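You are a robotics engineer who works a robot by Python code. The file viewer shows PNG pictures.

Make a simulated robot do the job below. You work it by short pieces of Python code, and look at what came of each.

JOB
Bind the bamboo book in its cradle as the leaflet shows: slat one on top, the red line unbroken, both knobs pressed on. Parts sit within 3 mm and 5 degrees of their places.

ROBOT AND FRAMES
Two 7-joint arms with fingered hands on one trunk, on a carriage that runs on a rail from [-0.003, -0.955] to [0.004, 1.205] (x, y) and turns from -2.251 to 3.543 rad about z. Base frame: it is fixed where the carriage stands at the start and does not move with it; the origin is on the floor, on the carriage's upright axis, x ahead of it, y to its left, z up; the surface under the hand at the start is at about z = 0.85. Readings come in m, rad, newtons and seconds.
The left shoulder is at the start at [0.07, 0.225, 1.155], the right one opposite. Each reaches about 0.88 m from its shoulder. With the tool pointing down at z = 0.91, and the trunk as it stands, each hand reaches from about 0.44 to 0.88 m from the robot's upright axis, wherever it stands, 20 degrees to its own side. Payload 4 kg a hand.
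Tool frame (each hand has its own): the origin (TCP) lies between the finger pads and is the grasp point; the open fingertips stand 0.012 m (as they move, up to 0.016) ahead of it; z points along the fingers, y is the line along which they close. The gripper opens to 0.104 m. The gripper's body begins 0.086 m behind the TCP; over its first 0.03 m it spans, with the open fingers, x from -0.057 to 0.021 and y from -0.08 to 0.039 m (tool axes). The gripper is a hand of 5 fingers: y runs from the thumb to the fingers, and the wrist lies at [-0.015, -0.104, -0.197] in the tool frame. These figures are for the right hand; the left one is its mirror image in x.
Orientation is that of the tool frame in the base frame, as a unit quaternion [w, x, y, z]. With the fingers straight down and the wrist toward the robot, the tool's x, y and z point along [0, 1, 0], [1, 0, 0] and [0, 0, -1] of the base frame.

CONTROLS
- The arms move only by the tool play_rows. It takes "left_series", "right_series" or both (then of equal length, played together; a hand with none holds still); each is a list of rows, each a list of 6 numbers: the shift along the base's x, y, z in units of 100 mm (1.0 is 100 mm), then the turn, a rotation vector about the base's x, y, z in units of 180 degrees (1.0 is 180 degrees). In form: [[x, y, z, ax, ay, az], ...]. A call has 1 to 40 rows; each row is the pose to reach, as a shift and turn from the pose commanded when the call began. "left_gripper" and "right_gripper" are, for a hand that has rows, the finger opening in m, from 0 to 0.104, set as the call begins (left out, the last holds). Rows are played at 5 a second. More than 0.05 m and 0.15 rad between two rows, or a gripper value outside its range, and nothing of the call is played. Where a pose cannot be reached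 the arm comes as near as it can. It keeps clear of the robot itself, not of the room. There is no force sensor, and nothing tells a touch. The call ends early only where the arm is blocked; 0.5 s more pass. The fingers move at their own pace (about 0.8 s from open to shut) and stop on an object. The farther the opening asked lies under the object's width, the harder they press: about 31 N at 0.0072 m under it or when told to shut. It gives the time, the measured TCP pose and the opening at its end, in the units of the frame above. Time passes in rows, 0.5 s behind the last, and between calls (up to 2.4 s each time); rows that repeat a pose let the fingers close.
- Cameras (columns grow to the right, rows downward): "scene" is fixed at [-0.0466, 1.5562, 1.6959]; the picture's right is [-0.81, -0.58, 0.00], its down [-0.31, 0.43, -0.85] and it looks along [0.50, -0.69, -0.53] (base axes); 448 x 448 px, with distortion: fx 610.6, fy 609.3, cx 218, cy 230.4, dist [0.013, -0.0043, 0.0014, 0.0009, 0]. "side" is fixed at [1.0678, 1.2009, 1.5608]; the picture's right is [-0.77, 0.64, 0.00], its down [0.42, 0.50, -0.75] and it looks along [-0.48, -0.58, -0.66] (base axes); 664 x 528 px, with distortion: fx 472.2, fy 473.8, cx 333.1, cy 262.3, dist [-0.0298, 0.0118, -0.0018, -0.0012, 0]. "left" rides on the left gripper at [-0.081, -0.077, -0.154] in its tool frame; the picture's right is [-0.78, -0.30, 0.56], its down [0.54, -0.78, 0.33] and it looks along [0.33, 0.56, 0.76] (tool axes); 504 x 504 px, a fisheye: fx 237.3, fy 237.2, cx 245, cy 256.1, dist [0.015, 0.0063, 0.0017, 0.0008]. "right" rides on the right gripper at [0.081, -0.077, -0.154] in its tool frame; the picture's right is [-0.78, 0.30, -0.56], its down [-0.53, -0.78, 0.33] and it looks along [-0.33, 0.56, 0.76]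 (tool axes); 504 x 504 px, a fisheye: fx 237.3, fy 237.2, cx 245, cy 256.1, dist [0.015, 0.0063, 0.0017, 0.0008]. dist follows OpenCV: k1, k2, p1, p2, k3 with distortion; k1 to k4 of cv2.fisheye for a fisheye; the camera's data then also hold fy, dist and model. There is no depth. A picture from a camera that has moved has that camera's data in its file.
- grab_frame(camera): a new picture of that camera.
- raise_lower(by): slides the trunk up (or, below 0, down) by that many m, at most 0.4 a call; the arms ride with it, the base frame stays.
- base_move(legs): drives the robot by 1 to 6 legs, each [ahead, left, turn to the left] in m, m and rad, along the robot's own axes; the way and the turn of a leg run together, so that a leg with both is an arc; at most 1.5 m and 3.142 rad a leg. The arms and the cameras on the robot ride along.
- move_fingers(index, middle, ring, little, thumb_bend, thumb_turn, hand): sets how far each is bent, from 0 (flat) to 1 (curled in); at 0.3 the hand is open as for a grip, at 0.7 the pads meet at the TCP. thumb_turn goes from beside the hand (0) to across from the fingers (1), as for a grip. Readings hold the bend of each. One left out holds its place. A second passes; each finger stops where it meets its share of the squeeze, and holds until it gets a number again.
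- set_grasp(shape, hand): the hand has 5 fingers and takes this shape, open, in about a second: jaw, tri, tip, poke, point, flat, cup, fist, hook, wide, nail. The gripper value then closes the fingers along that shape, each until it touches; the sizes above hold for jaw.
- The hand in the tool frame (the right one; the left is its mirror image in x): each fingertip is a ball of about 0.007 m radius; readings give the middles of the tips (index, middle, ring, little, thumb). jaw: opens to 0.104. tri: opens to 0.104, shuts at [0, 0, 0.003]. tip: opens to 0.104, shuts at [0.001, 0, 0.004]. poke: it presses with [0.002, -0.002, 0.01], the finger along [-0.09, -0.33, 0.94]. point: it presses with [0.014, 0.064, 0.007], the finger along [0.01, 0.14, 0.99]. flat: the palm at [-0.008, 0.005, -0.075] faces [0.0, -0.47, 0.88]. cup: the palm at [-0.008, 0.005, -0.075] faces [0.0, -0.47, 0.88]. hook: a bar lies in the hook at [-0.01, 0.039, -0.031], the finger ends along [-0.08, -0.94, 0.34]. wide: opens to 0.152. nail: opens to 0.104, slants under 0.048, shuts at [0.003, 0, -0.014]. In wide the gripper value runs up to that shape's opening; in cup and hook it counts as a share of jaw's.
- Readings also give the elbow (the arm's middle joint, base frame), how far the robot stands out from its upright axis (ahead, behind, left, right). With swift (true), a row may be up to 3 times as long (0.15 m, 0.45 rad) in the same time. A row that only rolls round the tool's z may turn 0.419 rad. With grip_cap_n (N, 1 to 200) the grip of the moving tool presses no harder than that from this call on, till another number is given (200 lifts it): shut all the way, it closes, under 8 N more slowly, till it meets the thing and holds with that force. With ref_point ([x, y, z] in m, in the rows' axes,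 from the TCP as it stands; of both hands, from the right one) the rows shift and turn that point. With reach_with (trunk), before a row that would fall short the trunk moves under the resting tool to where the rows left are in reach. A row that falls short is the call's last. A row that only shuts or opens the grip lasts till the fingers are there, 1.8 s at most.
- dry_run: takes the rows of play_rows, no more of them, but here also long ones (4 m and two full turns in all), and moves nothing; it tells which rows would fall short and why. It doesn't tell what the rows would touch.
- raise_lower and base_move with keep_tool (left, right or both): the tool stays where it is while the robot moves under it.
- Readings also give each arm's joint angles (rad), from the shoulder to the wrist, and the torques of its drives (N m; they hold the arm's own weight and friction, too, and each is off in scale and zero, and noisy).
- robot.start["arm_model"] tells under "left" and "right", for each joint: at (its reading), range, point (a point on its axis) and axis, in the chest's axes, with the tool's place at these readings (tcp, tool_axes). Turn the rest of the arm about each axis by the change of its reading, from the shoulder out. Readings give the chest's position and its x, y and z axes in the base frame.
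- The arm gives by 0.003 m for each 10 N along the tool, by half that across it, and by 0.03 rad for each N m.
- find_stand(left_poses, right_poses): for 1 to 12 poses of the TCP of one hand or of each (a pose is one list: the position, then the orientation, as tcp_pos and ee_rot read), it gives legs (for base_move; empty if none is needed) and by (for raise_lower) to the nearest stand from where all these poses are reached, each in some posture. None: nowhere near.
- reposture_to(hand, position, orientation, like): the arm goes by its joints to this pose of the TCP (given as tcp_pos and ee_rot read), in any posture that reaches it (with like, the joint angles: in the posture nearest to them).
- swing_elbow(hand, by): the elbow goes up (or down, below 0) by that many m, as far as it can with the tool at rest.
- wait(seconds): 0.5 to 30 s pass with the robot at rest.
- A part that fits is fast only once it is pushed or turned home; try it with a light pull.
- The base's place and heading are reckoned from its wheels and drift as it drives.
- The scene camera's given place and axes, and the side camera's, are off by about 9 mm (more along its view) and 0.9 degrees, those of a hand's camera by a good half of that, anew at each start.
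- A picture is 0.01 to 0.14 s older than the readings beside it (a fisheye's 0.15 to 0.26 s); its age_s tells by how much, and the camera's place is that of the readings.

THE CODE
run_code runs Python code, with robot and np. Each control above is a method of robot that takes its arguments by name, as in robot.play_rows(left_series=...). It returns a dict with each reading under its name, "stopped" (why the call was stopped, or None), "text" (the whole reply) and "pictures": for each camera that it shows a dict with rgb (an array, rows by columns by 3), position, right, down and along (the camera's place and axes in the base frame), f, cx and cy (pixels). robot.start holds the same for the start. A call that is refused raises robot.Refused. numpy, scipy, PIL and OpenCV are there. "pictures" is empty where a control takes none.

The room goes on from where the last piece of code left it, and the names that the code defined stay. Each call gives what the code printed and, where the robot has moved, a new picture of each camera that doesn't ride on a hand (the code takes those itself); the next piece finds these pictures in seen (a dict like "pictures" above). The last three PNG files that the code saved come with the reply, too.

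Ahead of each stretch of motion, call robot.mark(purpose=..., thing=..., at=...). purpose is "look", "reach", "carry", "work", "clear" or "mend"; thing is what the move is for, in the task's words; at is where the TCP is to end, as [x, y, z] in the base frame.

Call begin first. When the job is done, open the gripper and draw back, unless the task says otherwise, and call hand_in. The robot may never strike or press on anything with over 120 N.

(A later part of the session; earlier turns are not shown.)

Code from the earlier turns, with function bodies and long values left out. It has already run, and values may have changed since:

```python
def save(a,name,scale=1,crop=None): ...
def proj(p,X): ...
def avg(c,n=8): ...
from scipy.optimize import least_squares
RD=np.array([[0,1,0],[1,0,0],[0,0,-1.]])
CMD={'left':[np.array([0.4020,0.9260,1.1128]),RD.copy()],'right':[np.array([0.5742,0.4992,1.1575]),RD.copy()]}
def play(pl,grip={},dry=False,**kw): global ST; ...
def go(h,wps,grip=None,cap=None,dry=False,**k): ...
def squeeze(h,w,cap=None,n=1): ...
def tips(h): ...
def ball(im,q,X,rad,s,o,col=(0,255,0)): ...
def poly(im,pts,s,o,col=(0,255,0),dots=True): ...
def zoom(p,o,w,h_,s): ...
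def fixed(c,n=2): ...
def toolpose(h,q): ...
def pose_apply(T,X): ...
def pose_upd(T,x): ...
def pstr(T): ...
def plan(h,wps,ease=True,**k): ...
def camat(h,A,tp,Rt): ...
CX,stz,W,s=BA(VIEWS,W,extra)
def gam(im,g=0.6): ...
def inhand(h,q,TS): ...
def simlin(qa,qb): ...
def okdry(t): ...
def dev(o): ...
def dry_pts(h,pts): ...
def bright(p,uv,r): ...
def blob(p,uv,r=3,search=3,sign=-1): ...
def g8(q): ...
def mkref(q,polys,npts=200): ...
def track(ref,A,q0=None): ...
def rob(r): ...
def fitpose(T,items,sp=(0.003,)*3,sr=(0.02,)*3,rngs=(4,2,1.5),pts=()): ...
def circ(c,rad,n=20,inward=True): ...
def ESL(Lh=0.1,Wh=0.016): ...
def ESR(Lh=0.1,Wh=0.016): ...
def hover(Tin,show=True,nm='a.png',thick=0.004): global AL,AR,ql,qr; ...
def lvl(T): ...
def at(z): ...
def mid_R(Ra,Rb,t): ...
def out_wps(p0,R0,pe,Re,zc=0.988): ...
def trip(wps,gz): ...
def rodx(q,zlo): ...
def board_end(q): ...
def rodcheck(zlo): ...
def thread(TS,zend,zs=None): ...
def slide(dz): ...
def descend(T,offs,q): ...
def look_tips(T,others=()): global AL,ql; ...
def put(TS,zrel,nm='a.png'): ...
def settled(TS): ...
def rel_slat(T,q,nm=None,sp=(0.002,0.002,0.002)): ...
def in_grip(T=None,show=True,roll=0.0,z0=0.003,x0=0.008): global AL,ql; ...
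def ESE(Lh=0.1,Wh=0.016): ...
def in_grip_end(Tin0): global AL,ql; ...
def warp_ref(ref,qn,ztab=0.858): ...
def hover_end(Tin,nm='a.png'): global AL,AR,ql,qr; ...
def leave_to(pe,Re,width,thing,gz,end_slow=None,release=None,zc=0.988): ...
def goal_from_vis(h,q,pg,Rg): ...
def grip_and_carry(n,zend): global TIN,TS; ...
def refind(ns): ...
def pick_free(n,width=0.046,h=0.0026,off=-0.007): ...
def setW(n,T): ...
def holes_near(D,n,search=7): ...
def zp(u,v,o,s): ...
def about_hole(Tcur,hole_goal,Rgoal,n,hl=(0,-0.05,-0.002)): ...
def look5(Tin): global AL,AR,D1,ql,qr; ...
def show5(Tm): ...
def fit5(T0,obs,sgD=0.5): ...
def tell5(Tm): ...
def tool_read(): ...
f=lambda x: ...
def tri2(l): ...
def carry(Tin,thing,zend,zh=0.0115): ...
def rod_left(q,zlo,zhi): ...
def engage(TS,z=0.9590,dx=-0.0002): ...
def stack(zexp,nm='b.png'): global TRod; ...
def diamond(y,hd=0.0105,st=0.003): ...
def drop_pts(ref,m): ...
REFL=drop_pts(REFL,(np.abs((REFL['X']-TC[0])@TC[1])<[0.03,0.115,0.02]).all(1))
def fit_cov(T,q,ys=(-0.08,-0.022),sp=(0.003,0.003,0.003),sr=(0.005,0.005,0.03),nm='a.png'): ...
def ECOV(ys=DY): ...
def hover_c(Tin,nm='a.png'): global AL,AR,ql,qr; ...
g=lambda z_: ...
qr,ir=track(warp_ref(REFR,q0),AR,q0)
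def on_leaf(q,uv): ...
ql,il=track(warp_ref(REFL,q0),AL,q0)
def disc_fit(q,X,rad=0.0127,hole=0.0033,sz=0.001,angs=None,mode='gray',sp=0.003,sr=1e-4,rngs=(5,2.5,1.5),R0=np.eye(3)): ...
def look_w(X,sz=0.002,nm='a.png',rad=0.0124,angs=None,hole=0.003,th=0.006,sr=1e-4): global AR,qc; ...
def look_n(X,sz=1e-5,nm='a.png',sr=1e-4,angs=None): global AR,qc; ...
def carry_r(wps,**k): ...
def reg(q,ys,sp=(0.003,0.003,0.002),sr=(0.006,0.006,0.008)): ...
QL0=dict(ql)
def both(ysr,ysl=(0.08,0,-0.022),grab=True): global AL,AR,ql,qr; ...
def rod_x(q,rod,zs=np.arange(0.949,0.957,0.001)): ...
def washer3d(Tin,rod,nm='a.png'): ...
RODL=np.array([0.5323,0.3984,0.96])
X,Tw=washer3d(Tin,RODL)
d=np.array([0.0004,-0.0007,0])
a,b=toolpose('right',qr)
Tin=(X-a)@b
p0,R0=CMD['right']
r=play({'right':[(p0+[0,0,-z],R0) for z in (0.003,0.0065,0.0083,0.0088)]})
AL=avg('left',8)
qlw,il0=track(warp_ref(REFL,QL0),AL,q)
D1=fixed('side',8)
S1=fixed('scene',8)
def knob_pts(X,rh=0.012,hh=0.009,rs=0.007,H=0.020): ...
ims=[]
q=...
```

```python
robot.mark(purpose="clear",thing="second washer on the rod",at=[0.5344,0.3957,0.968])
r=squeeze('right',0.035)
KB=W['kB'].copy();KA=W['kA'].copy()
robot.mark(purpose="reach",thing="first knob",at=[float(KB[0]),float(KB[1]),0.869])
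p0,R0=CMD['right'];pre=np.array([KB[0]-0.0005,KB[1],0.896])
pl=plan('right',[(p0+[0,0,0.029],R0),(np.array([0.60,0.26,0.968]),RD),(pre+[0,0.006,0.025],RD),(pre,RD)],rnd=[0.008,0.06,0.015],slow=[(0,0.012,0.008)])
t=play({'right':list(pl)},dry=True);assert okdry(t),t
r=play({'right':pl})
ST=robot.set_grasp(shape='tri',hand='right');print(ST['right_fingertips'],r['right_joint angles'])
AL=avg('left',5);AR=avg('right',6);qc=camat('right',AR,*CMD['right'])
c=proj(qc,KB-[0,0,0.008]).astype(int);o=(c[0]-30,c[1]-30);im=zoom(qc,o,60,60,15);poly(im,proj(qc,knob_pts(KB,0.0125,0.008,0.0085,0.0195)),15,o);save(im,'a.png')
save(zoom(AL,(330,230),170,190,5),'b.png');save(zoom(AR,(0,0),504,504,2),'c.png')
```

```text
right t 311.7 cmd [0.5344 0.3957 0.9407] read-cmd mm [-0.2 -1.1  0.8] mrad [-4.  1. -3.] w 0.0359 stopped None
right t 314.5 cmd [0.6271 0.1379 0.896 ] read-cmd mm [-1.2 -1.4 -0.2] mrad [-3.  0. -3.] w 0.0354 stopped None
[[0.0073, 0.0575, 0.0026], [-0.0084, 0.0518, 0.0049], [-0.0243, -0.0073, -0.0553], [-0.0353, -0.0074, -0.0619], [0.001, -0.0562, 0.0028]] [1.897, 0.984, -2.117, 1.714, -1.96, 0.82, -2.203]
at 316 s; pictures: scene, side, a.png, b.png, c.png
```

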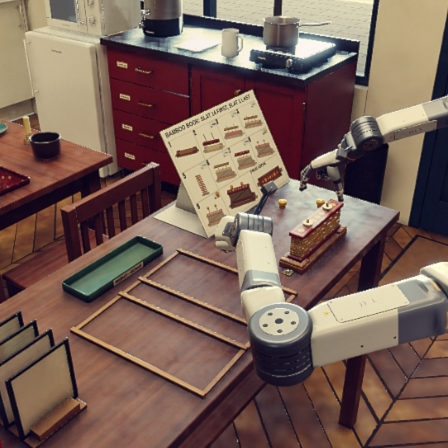

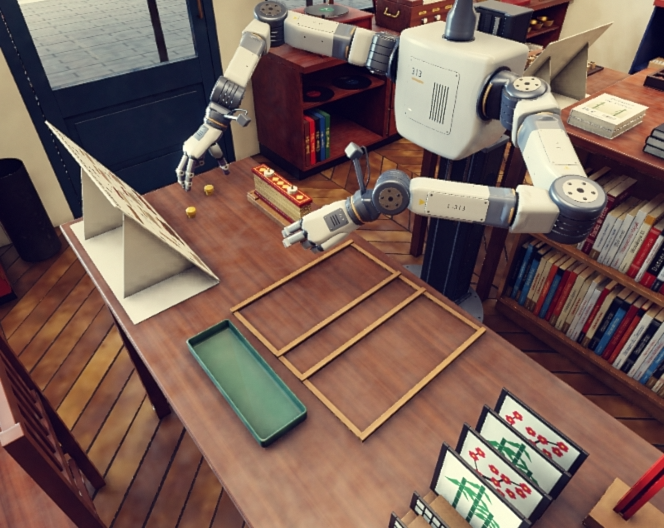

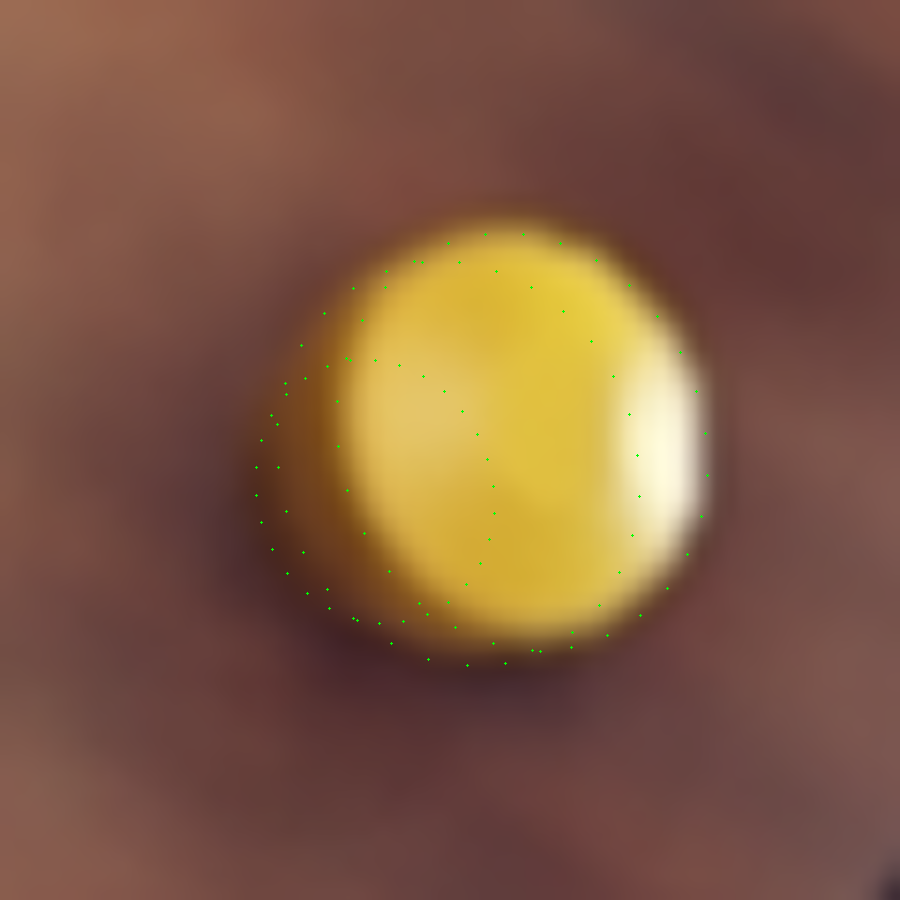

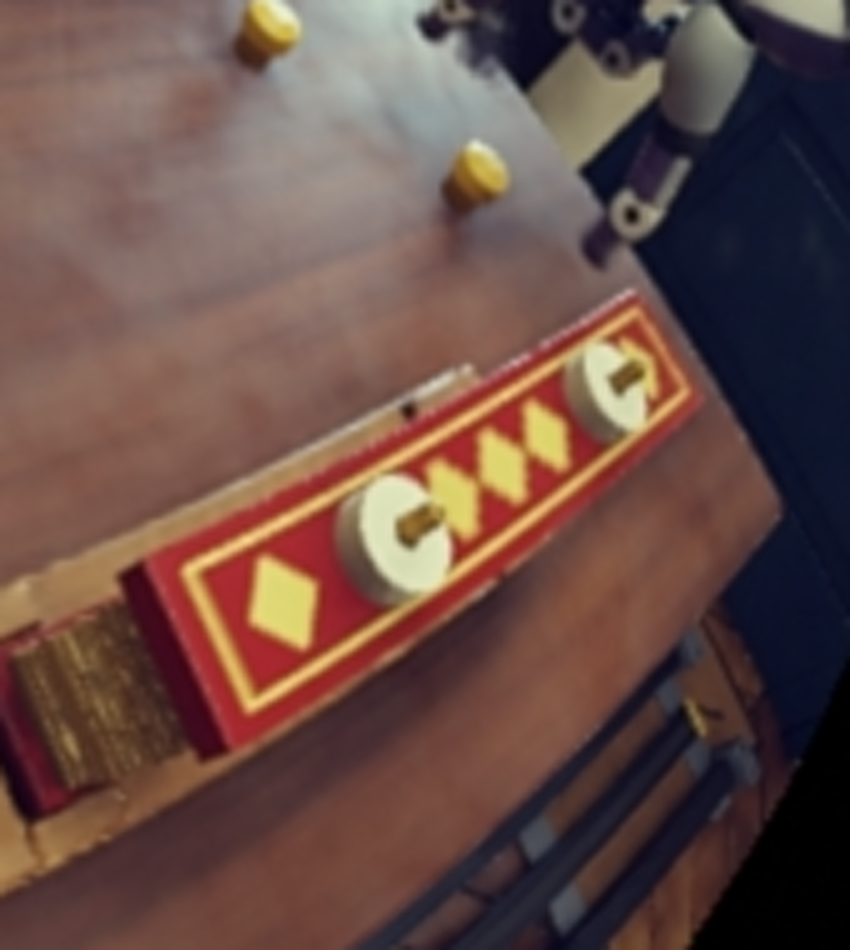

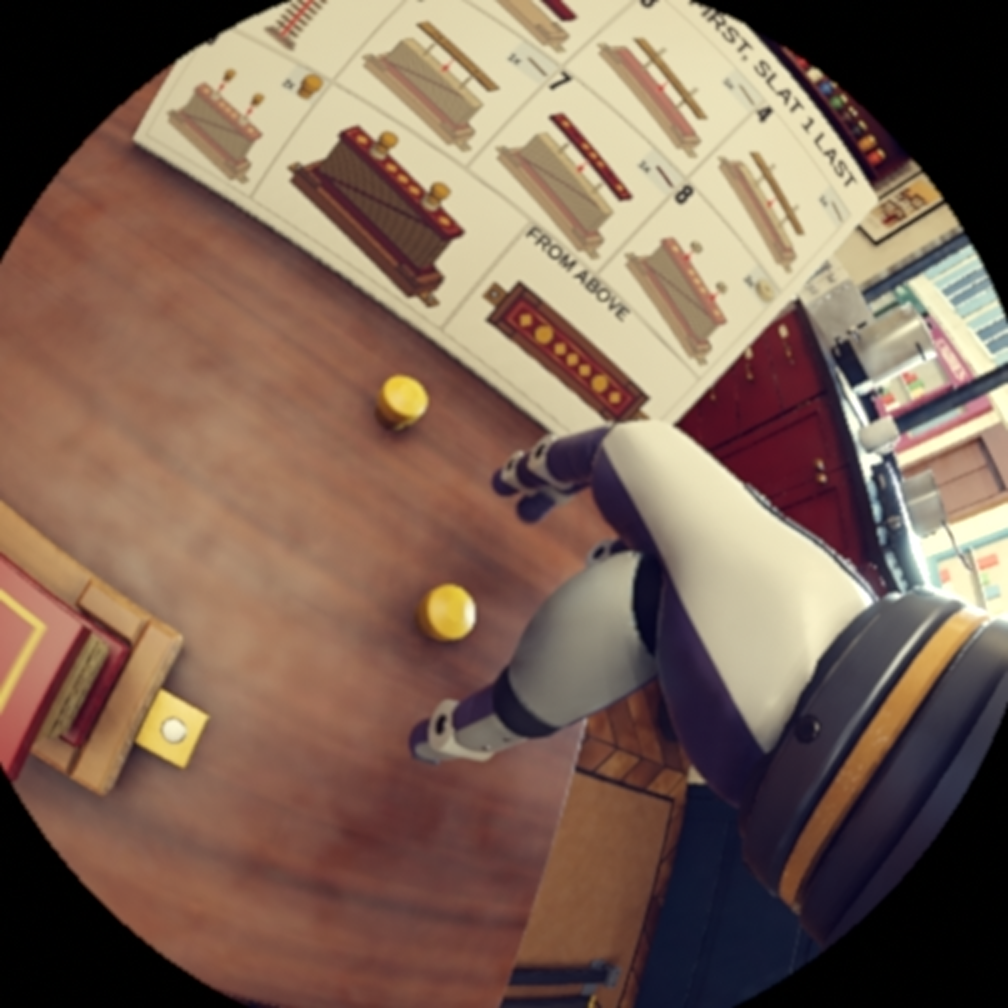

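```python
def knob_fit(q,X,sz=1e-5,angs=None,rad=0.0125,sr=1e-4,rngs=(4,2.5,1.5)):
    Tk,info,M=disc_fit(q,X,rad=rad,hole=0,sz=sz,mode='slat',angs=angs,sr=sr,rngs=rngs);q_,X_,u,n=M[0]
    return Tk,info,round(float(((u-proj(q_,pose_apply(Tk,X_)))*n).sum(1).mean()),2)
Tk,info,rs=knob_fit(qc,[KB[0],KB[1],0.8687]);print(pstr(Tk),info,rs)
TkA,info,rs=knob_fit(qc,[KA[0],KA[1],0.8687]);print(pstr(TkA),info,rs)
pg=np.array([Tk[0][0]+0.001,Tk[0][1],0.8682])
r=go('right',[(pg,RD)],grip=0.042,vmax=0.010,acc=0.004);print(tips('right')[[0,1,4]].tolist())
r=squeeze('right',0.0,cap=14);print(tips('right')[[0,1,4]].tolist())
def look_k(X,nm='a.png',sz=1e-5,sr=1e-4):
    global AR,qc
    AR=avg('right',5);qc=camat('right',AR,*CMD['right'])
    Tk,info,rs=knob_fit(qc,X,sz=sz,sr=sr);Ti=inhand('right',qc,Tk);print('knob',pstr(Tk),info,rs,'in tool',(Ti[0]*1000).round(1))
    o=(200,255);im=zoom(qc,o,90,90,10);poly(im,proj(qc,pose_apply(Tk,knob_pts(np.zeros(3),0.0125,0.008,0.0085,0.0195))),10,o)
    a,b=CMD['right']
    for t_ in tips('right')[[0,1,4]]: ball(im,qc,a+b@t_,0.007,10,o,(255,0,0))
    save(im,nm);return Tk,Ti
Tk,Ti=look_k([Tk[0][0],Tk[0][1],0.8687])
```

```text
[0.6284 0.138  0.8687] rpy(mrad) [ 0.  0. -0.] [(36, 0.53)] -0.43
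[0.7147 0.2044 0.8687] rpy(mrad) [0. 0. 0.] [(36, 0.26)] -0.28
right t 319.3 cmd [0.6294 0.138  0.8682] read-cmd mm [ 0.4 -0.2  0.5] mrad [-4.  1. -3.] w 0.0415 stopped None
[[0.0074, 0.0277, 0.0044], [-0.0089, 0.0271, 0.0039], [-0.0001, -0.0281, 0.0025]]
right t 320.9 cmd [0.6294 0.138  0.8682] read-cmd mm [ 0.4 -0.3  0.5] mrad [-4.  1. -3.] w 0.0168 stopped None
[[0.0089, 0.0157, 0.0043], [-0.0085, 0.0152, 0.0044], [0.0004, -0.015, 0.003]]
knob [0.6297 0.1382 0.8687] rpy(mrad) [0. 0. 0.] [(30, 0.45)] -0.46 in tool [ 0.2  0.3 -0.5]
at 321 s; pictures: scene, side, a.png
```

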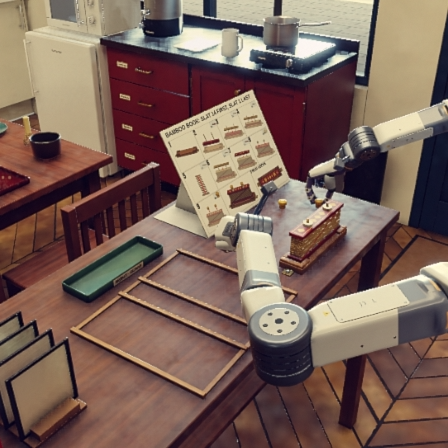

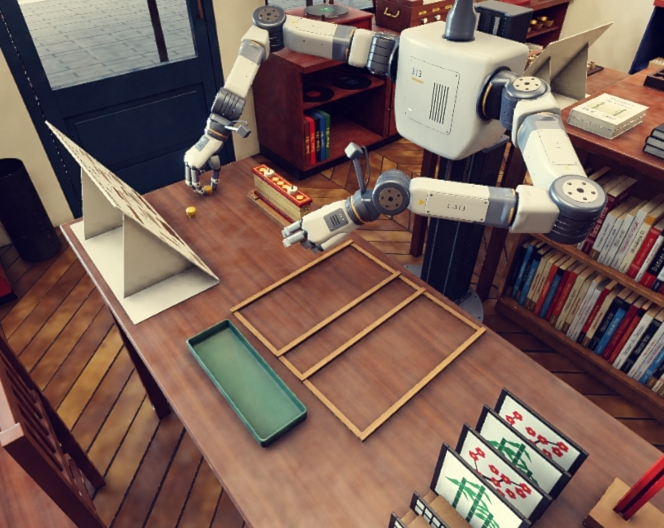

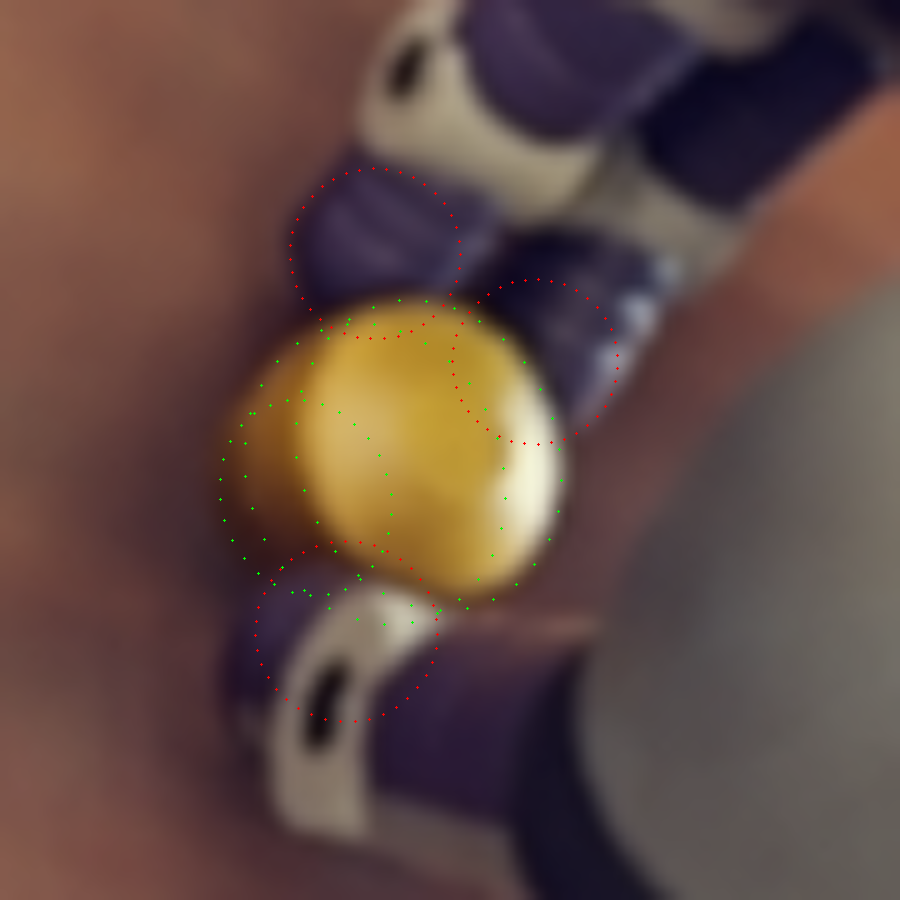

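```python
RODR=np.array([0.5317,0.2983,0.96])
robot.mark(purpose="carry",thing="first knob onto the right rod",at=[0.531,0.298,0.973])
TinK=np.array([0.0002,0.0003,0.0])
pg=np.array([RODR[0],RODR[1],0.9885])-RD@TinK-[0.0007,-0.0001,0]
p0,R0=CMD['right']
r=carry_r([(p0+[0,0,0.03],RD),(np.array([0.575,0.215,1.0]),RD),(pg+[0,0,0.011],RD),(pg,RD)],vmax=0.04,acc=0.012,rnd=[0.015,0.04,0.009],slow=[(0,0.008,0.008),(-0.04,None,0.02),(-0.016,None,0.008),(-0.003,None,0.0015)])
both((0.08,0.022,0,-0.022),ysl=(0.08,0,-0.022))
def showk(X,rod,nm='a.png',R=np.eye(3),s=10):
    ims=[]
    for q in (qr,ql):
        c0=proj(q,(X+np.array([rod[0],rod[1],0.955]))/2).astype(int);o=(min(c0[0]-38,428),c0[1]-38);im=zoom(q,o,76,76,s);im=gam(im,0.75)
        poly(im,proj(q,X+knob_pts(np.zeros(3),0.012,0.008,0.0085,0.0195)@R.T),s,o,(0,255,255))
        poly(im,proj(q,np.array([[rod[0],rod[1],z] for z in (0.9535,0.9575,0.9615)]+[np.array([rod[0],rod[1],0.9535])+e[0] for e in circ([0,0,0],0.0124,36)])),s,o);ims.append(im)
    save(np.hstack(ims),nm)
a,b=toolpose('right',qr);Tk,info,rs=knob_fit(qr,a+b@TinK,rad=0.012,sz=0.0005);print(pstr(Tk),info,rs,((Tk[0]-RODR)*1000).round(1));showk(Tk[0],RODR)
```

```text
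right t 324.2 cmd [0.5307 0.2982 0.9885] read-cmd mm [-0.7 -1.2  0. ] mrad [-4.  1. -3.] w 0.0157 stopped None
[[0.0075, 0.0156, 0.0037], [-0.0088, 0.0143, 0.0047], [0.0009, -0.0159, 0.0032]] [2.093, 0.785, -1.984, 2.098, -1.92, 1.196, -1.742]
reg (144, 192, 0.063) [(48, 0.28)] [ 0.5 -2.1 -0.3] [(64, 0.09)] right vis-cmd [ 0.5 -0.3 -0.4] [ 0.3  0.  -1.9]
[0.5342 0.2979 0.988 ] rpy(mrad) [ 0.  0. -0.] [(31, 0.17)] -0.13 [ 2.5 -0.4 28. ]
at 324 s; pictures: scene, side, a.png
```

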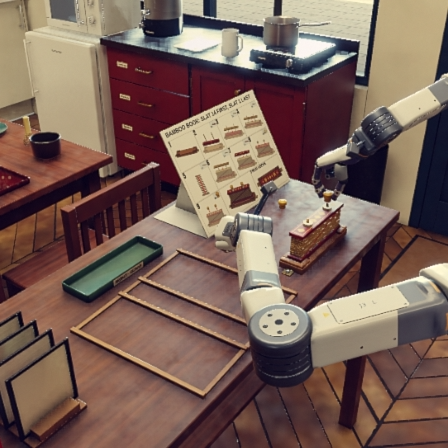

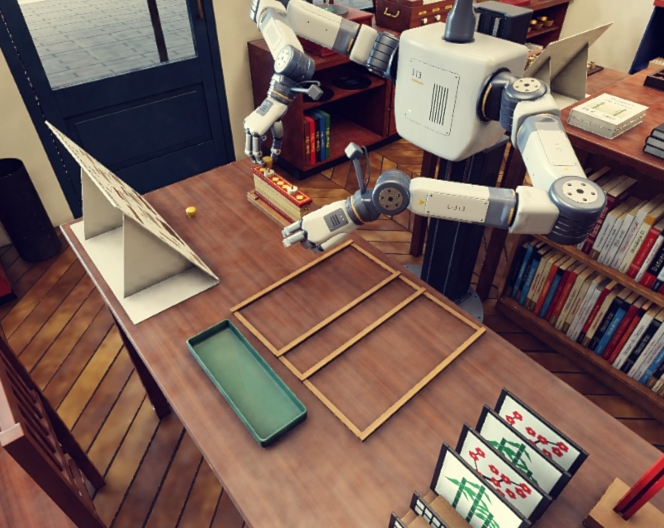

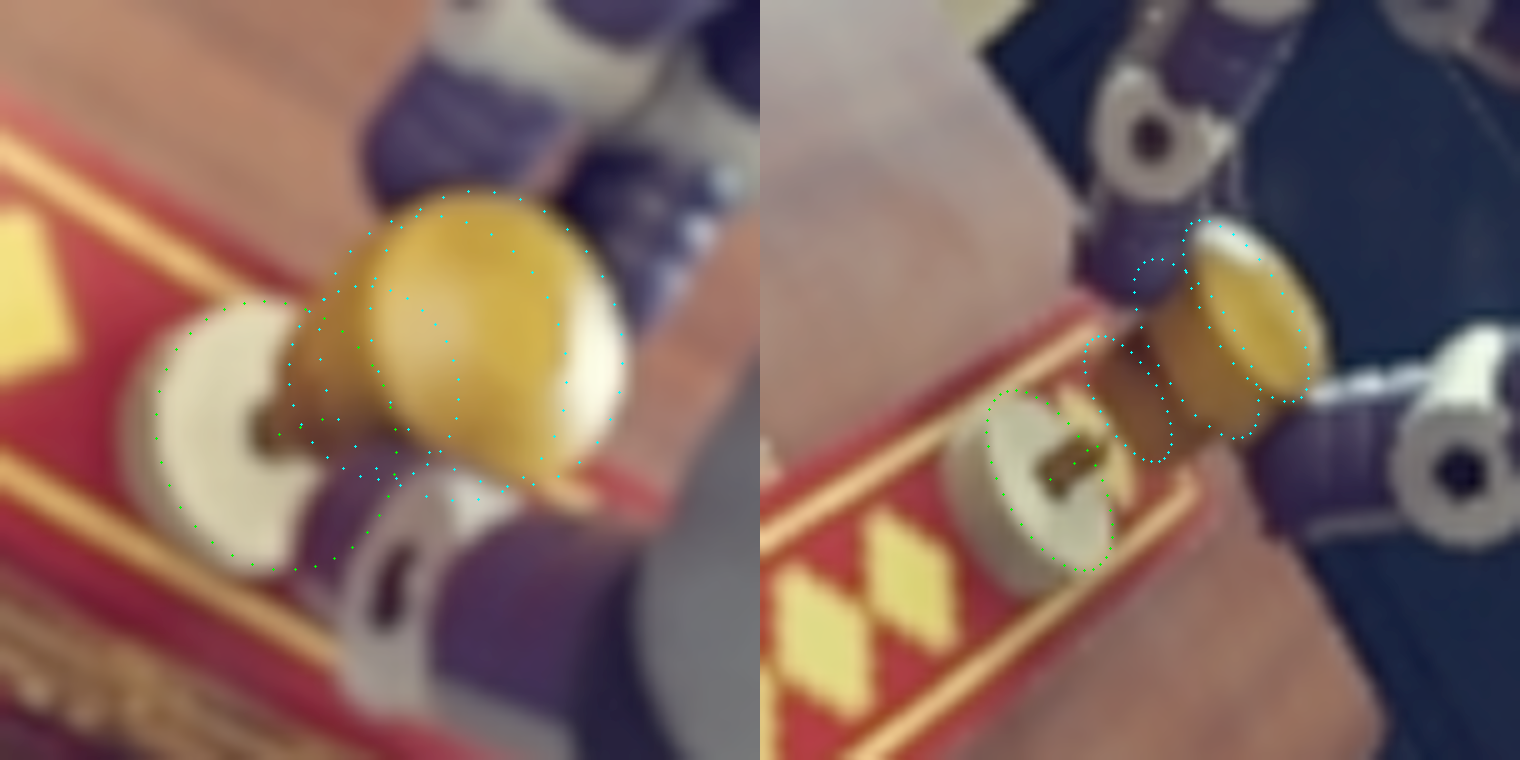

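```python
AL=avg('left',20);AR=avg('right',10);both((0.08,0.022,0,-0.022),grab=False);D1=fixed('side',16);S1=fixed('scene',16)
Xc=np.array([0.532,0.298,0.975])
def crops(Xc,f=None):
    out=[]
    for q,w_,s in ((qr,60,12),(ql,45,16),(D1,20,36),(S1,20,36)):
        c0=proj(q,Xc).astype(int);o=(min(c0[0]-w_//2,q['rgb'].shape[1]-w_),c0[1]-w_//2);im=gam(zoom(q,o,w_,w_,s),0.7)
        if f: f(im,q,s,o)
        out.append((im,o,s))
    save(np.hstack([out[0][0],out[1][0]]),'a.png');save(np.hstack([out[2][0],out[3][0]]),'b.png');return [(o,s) for _,o,s in out]
OS=crops(Xc);print(OS)
```

```text
reg (144, 192, 0.065) [(48, 0.27)] [ 0.5 -2.1 -0.2] [(64, 0.09)] right vis-cmd [ 0.6 -0.3 -0.4] [ 0.2 -0.1 -1.8]
[((np.int64(204), np.int64(272)), 12), ((np.int64(443), np.int64(275)), 16), ((np.int64(257), np.int64(153)), 36), ((np.int64(317), np.int64(188)), 36)]
at 324 s; pictures: a.png, b.png
```

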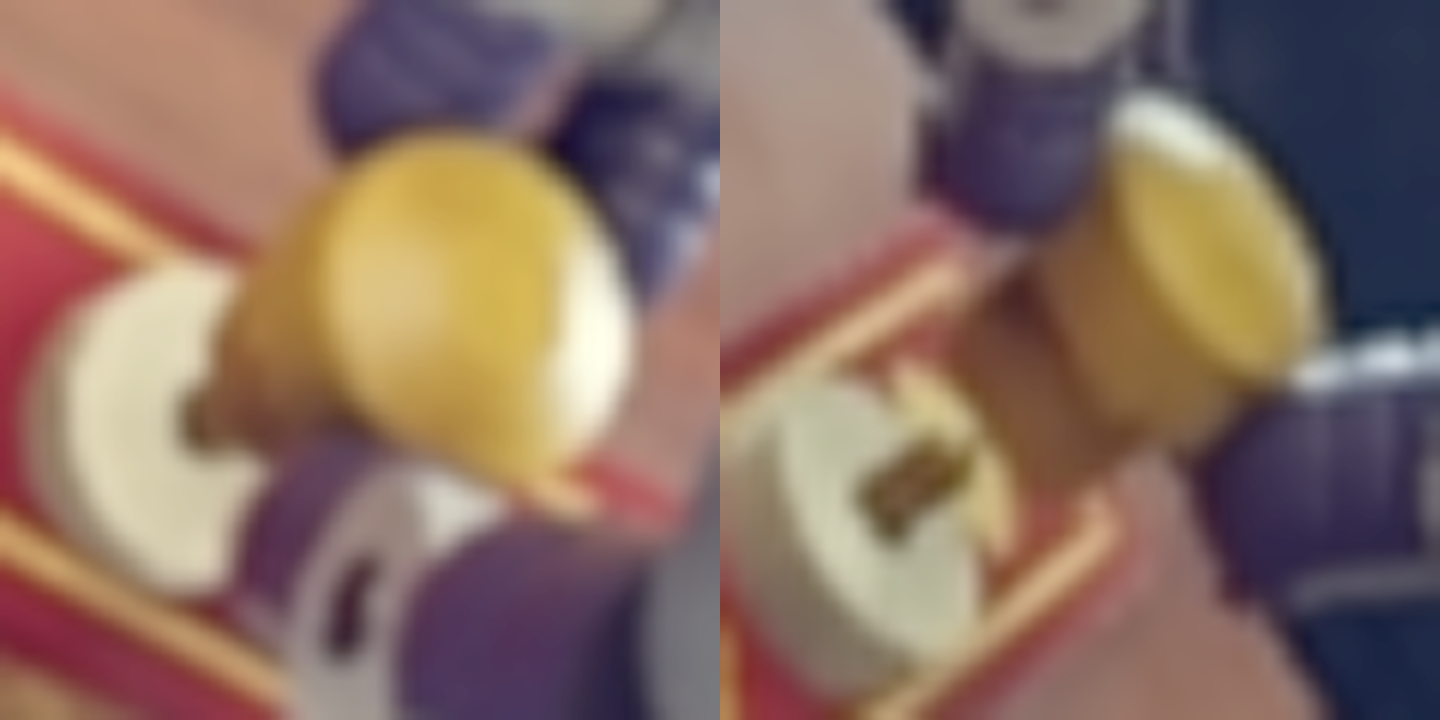

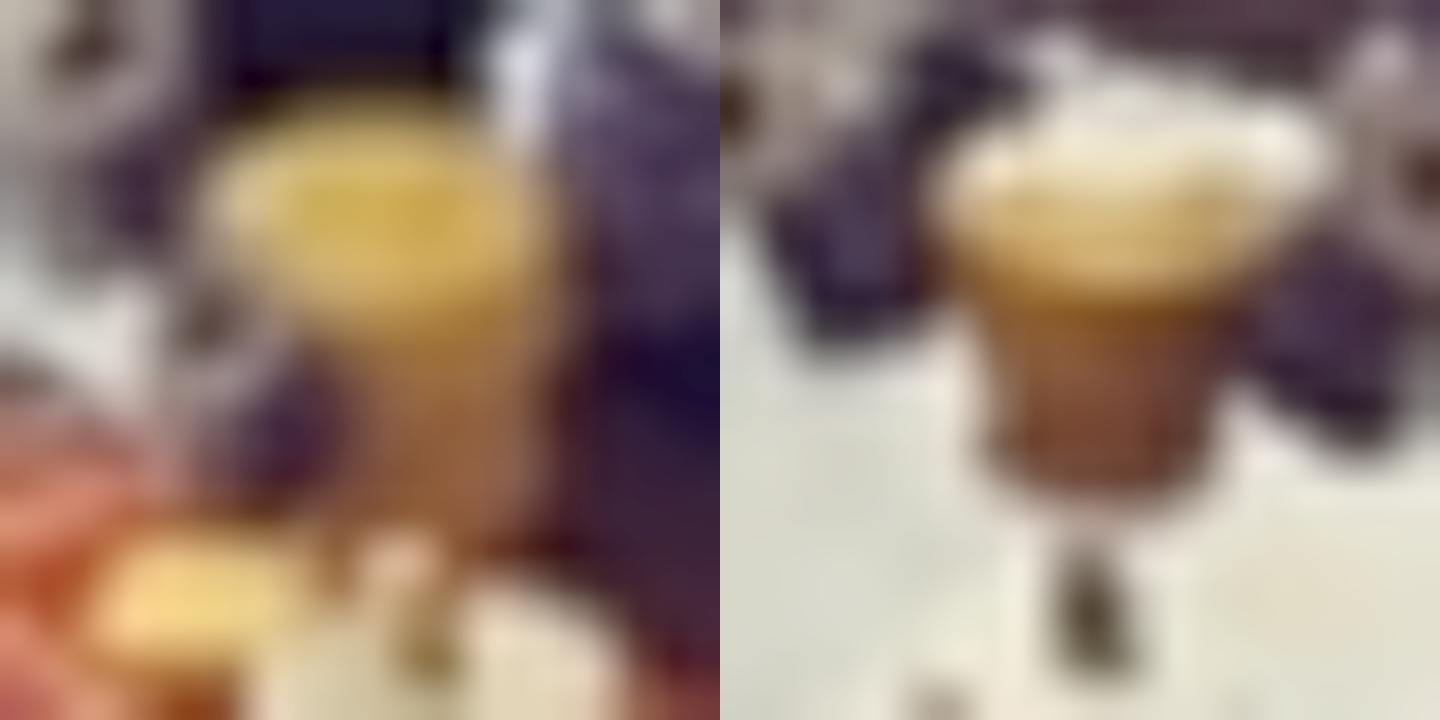

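```python
TT=np.linspace(0,2*np.pi,721)
def ring(T,r,z): return pose_apply(T,np.c_[r*np.cos(TT),r*np.sin(TT),np.full_like(TT,z)])
def cdist(q,P3,uv):
    P=proj(q,P3);c=P.mean(0);d=np.linalg.norm(P[None]-np.array(uv)[:,None],axis=2);j=d.argmin(1);j=np.clip(j,1,len(P)-2)
    t=P[j+1]-P[j-1];n=np.c_[t[:,1],-t[:,0]];n/=np.linalg.norm(n,axis=1)[:,None];n*=np.sign(((P[j]-c)*n).sum(1))[:,None]
    return ((np.array(uv)-P[j])*n).sum(1)
Z=lambda pts,k:[zp(u,v,*OS[k]) for u,v in pts]
PTS=[(ql,'rim',Z([(392,135),(410,215),(455,305),(500,360),(555,385),(595,360)],1)),(ql,'head',Z([(315,255),(340,330),(385,410),(440,450)],1)),(ql,'stem',Z([(238,325),(255,400),(290,460),(345,490)],1)),
     (qr,'rim',Z([(322,270),(335,370),(400,440),(520,480),(610,420),(638,320),(590,210),(470,130),(390,140),(340,190)],0)),(qr,'stem',Z([(215,330),(205,400),(235,445),(280,460)],0))]
def kres(x,PTS,T0):
    T=pose_upd(T0,np.r_[x[:5],0]);G={'rim':(x[5],0),'head':(x[6],x[7]),'stem':(x[8],x[9])}
    return np.concatenate([cdist(q,ring(T,*G[k]),uv)/0.3 for q,k,uv in PTS]+[x[3:5]/0.3,[(x[5]-0.012)/0.0003,(x[6]-0.0105)/0.002,(x[7]+0.009)/0.003,(x[8]-0.008)/0.001,(x[9]+0.0195)/0.0008]])
T0=(np.array([0.533,0.298,0.989]),np.eye(3));s_=least_squares(kres,np.r_[np.zeros(5),0.012,0.0105,-0.009,0.008,-0.0195],x_scale=0.003,args=(PTS,T0));x=s_.x
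TK=pose_upd(T0,np.r_[x[:5],0]);print(pstr(TK),(x[5:]*1000).round(1),np.abs(s_.fun[:-7]).mean()*0.3,'sd',(np.sqrt(np.diag(np.linalg.inv(s_.jac.T@s_.jac)))*1000).round(2))
print('bottom - rod',((pose_apply(TK,[0,0,x[9]])-RODR)*1000).round(1));KG=x[5:].copy()
def drawk(TK,rod):
    def f(im,q,s,o):
        for r_,z in ((KG[0],0),(KG[1],KG[2]),(KG[3],KG[4])): poly(im,proj(q,ring(TK,r_,z)[::20]),s,o,(0,255,255))
        poly(im,proj(q,np.array([[rod[0],rod[1],z] for z in (0.9535,0.9575,0.9615)]+[np.array([rod[0],rod[1],0.9535])+e[0] for e in circ([0,0,0],0.0124,36)])),s,o)
    return f
crops(Xc,drawk(TK,RODR))
```

```text
[0.5333 0.2994 0.9904] rpy(mrad) [-29.1  11.    0. ] [ 12.   11.9  -9.5   9.4 -19.7] 0.33190032020704113 sd [ 0.13  0.18  0.24 18.47 14.46  0.11  1.17  0.8   0.37  0.39]
bottom - rod [ 1.4  0.6 10.7]
at 324 s; pictures: a.png, b.png
```

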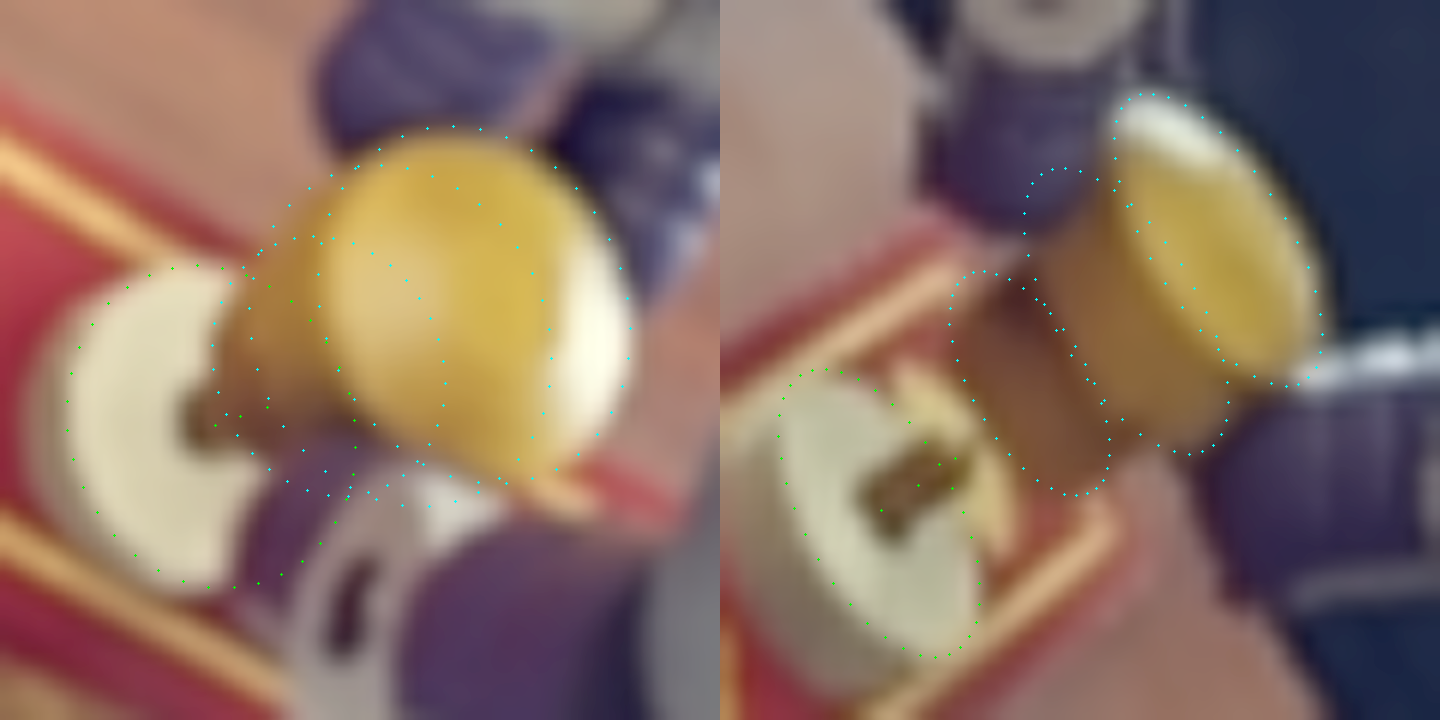

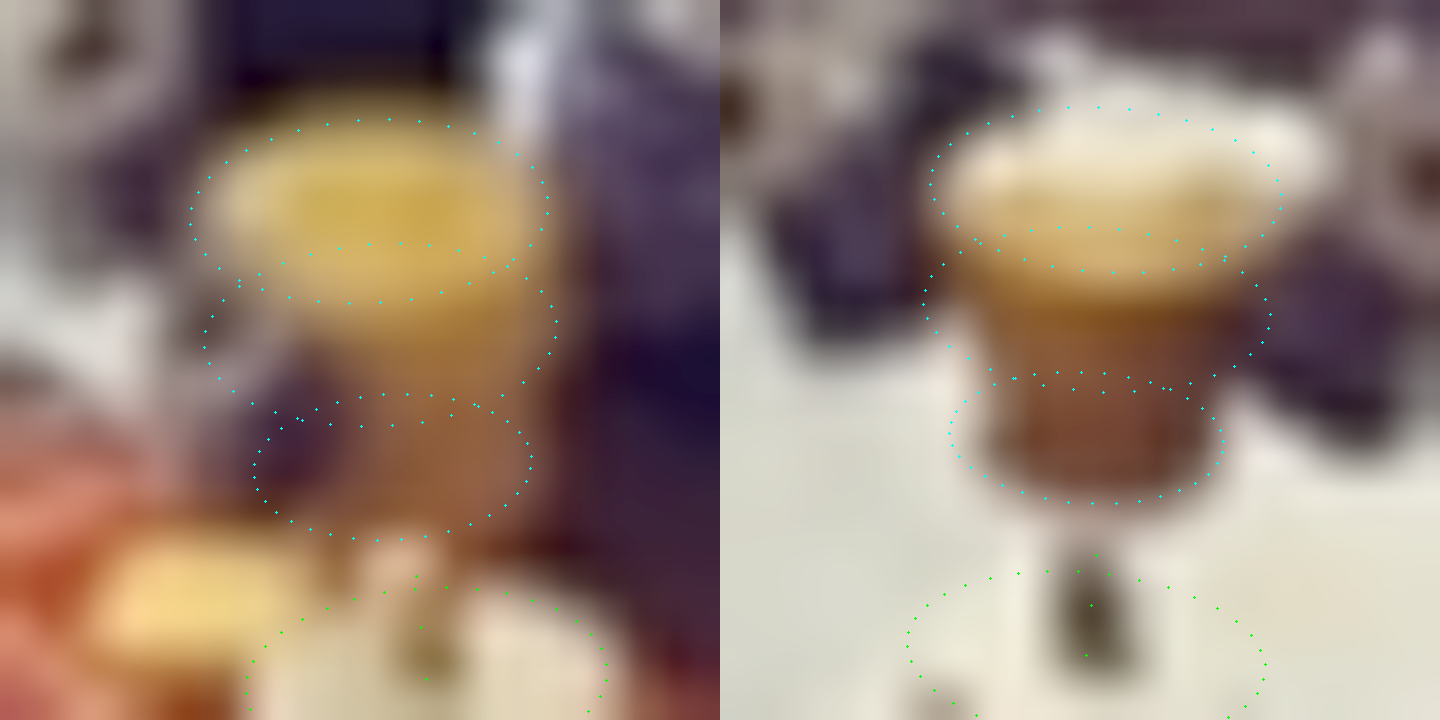

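```python
o,s=OS[1];A=zoom(ql,o,45,45,s).astype(float)
G=A[...,1];im1=np.clip((G-15)/(110-15)*255,0,255).astype(np.uint8)
rt=np.clip(((A[...,1]-A[...,2])/(A[...,0]+8)+0.05)/0.35*255,0,255).astype(np.uint8)
ims=[np.dstack([i]*3).copy() for i in (im1,rt)]
for im in ims:
    for dx in (-0.009,-0.008,0,0.008,0.009):
        poly(im,proj(ql,np.array([[RODR[0]+dx,RODR[1],z] for z in np.arange(0.955 if dx==0 else 0.970,0.984,0.001)])),s,o,(0,255,0) if dx==0 else ((255,0,0) if abs(dx)<0.0085 else (0,200,255)))
save(np.hstack(ims),'a.png')
print(rod_x(ql,RODR,np.arange(0.9555,0.9605,0.001)))
# lateral profiles through the stem and the rod, in mm from the rod axis
from scipy.ndimage import map_coordinates
xs=np.arange(-0.014,0.0141,0.001)
for z in (0.958,0.9715,0.973,0.975):
    P=proj(ql,np.c_[RODR[0]+xs,np.full_like(xs,RODR[1]),np.full_like(xs,z)])
    I=np.stack([map_coordinates(ql['rgb'][...,c].astype(float),[P[:,1],P[:,0]],order=1) for c in range(3)],1)
    print(z,'G',I[:,1].round().astype(int).tolist());print(z,'R',I[:,0].round().astype(int).tolist())
```

```text
[0.17, 0.3, 0.3]
0.958 G [73, 110, 124, 96, 83, 93, 118, 139, 140, 142, 144, 125, 78, 53, 49, 51, 69, 109, 150, 160, 152, 143, 126, 102, 86, 92, 133, 136, 93]
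0.958 R [125, 154, 162, 133, 119, 126, 145, 158, 155, 153, 154, 137, 95, 76, 75, 77, 90, 125, 160, 169, 164, 161, 152, 136, 124, 132, 171, 178, 143]
0.9715 G [77, 78, 80, 84, 83, 76, 65, 49, 45, 44, 44, 45, 46, 45, 45, 43, 40, 38, 35, 30, 27, 25, 32, 52, 76, 87, 87, 79, 68]
0.9715 R [129, 130, 133, 136, 134, 124, 108, 87, 79, 78, 78, 79, 80, 80, 81, 79, 76, 72, 68, 62, 58, 55, 64, 88, 117, 131, 134, 130, 122]
0.973 G [78, 81, 84, 85, 85, 83, 68, 48, 42, 41, 42, 43, 42, 42, 39, 38, 36, 31, 29, 25, 21, 19, 26, 45, 71, 74, 65, 52, 39]
0.973 R [121, 125, 129, 129, 129, 125, 106, 83, 75, 73, 74, 77, 76, 77, 75, 74, 71, 65, 61, 55, 50, 46, 55, 77, 105, 109, 101, 89, 75]
0.975 G [71, 80, 84, 87, 85, 81, 66, 49, 43, 47, 55, 56, 55, 54, 53, 51, 45, 42, 39, 34, 32, 28, 30, 44, 58, 51, 30, 21, 19]
0.975 R [103, 113, 118, 121, 119, 114, 98, 82, 76, 80, 89, 91, 91, 91, 91, 89, 83, 79, 74, 67, 63, 58, 59, 71, 82, 73, 50, 39, 36]
at 324 s; pictures: a.png
```

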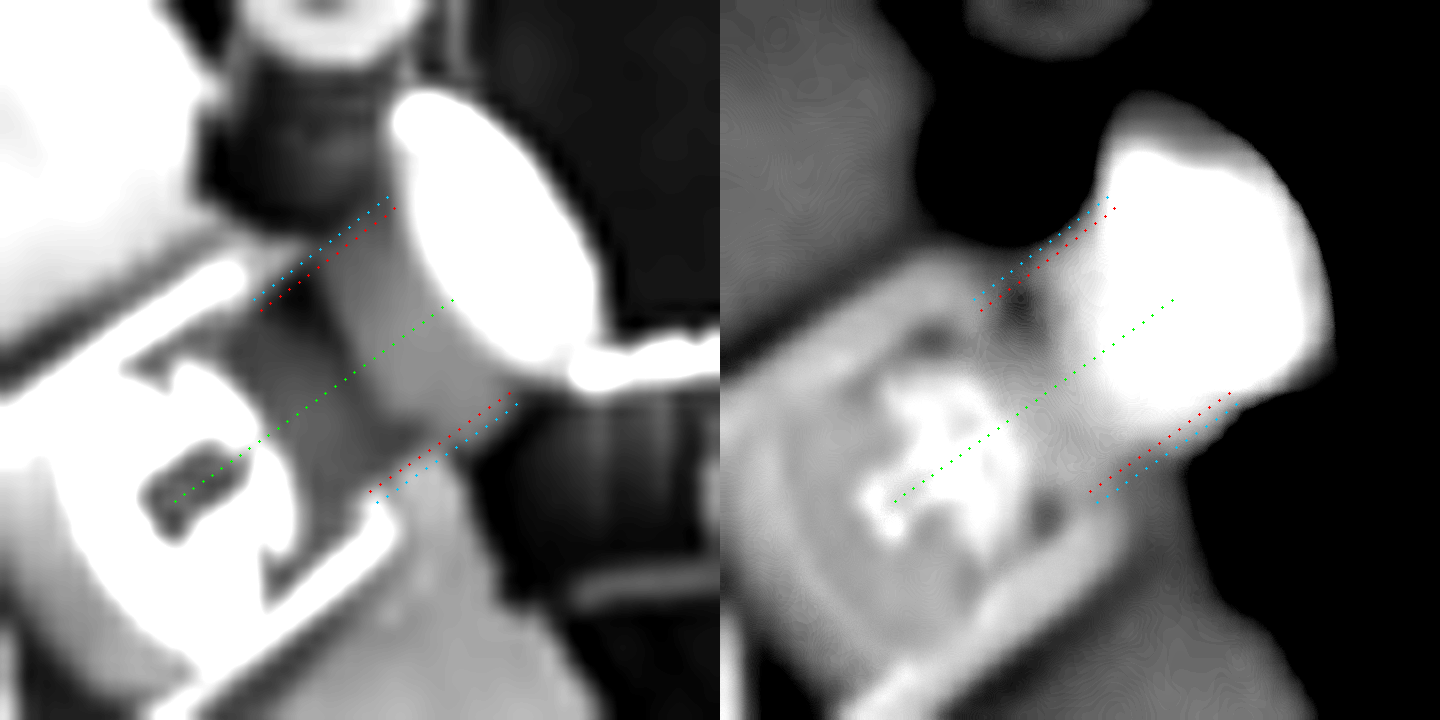

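```python
def kres2(x,PTS,T0,xb):
    T=pose_upd(T0,np.r_[x[:5],0]);G={'rim':(x[5],0),'head':(x[6],x[7]),'stem':(x[8],x[9])}
    return np.concatenate([cdist(q,ring(T,*G[k]),uv)/0.3 for q,k,uv in PTS]+[x[3:5]/0.3,[(x[5]-0.012)/0.0003,(x[6]-0.0105)/0.002,(x[7]+0.009)/0.003,(x[8]-0.0085)/0.0001,(x[9]+0.0198)/0.0008,(pose_apply(T,[0,0,x[9]+0.002])[0]-xb)/0.0001]])
s_=least_squares(kres2,x,x_scale=0.003,args=(PTS,T0,RODR[0]+0.00055));x=s_.x
TK=pose_upd(T0,np.r_[x[:5],0]);print(pstr(TK),(x[5:]*1000).round(1),np.abs(s_.fun[:-8]).mean()*0.3,'sd',(np.sqrt(np.diag(np.linalg.inv(s_.jac.T@s_.jac)))*1000).round(2))
print('bottom - rod',((pose_apply(TK,[0,0,x[9]])-RODR)*1000).round(1));KG=x[5:].copy();crops(Xc,drawk(TK,RODR))
Tw,info,M=disc_fit(qr,[RODR[0],RODR[1],0.9533],rad=0.0124,hole=0,sz=1e-5,angs=lambda p:p[1]>0.003 and p[0]>-0.009);print('washer',Tw[0].round(4),info)
```

```text
[0.5332 0.2996 0.9905] rpy(mrad) [-20.5  45.2   0. ] [ 12.1  11.3  -9.9   8.5 -20.4] 0.35677836797261303 sd [ 0.12  0.18  0.23 15.14  7.93  0.1   1.19  0.8   0.1   0.3 ]
bottom - rod [ 0.5  0.9 10.1]
washer [0.5321 0.2983 0.9533] [(12, 0.1)]
at 324 s; pictures: a.png, b.png
```

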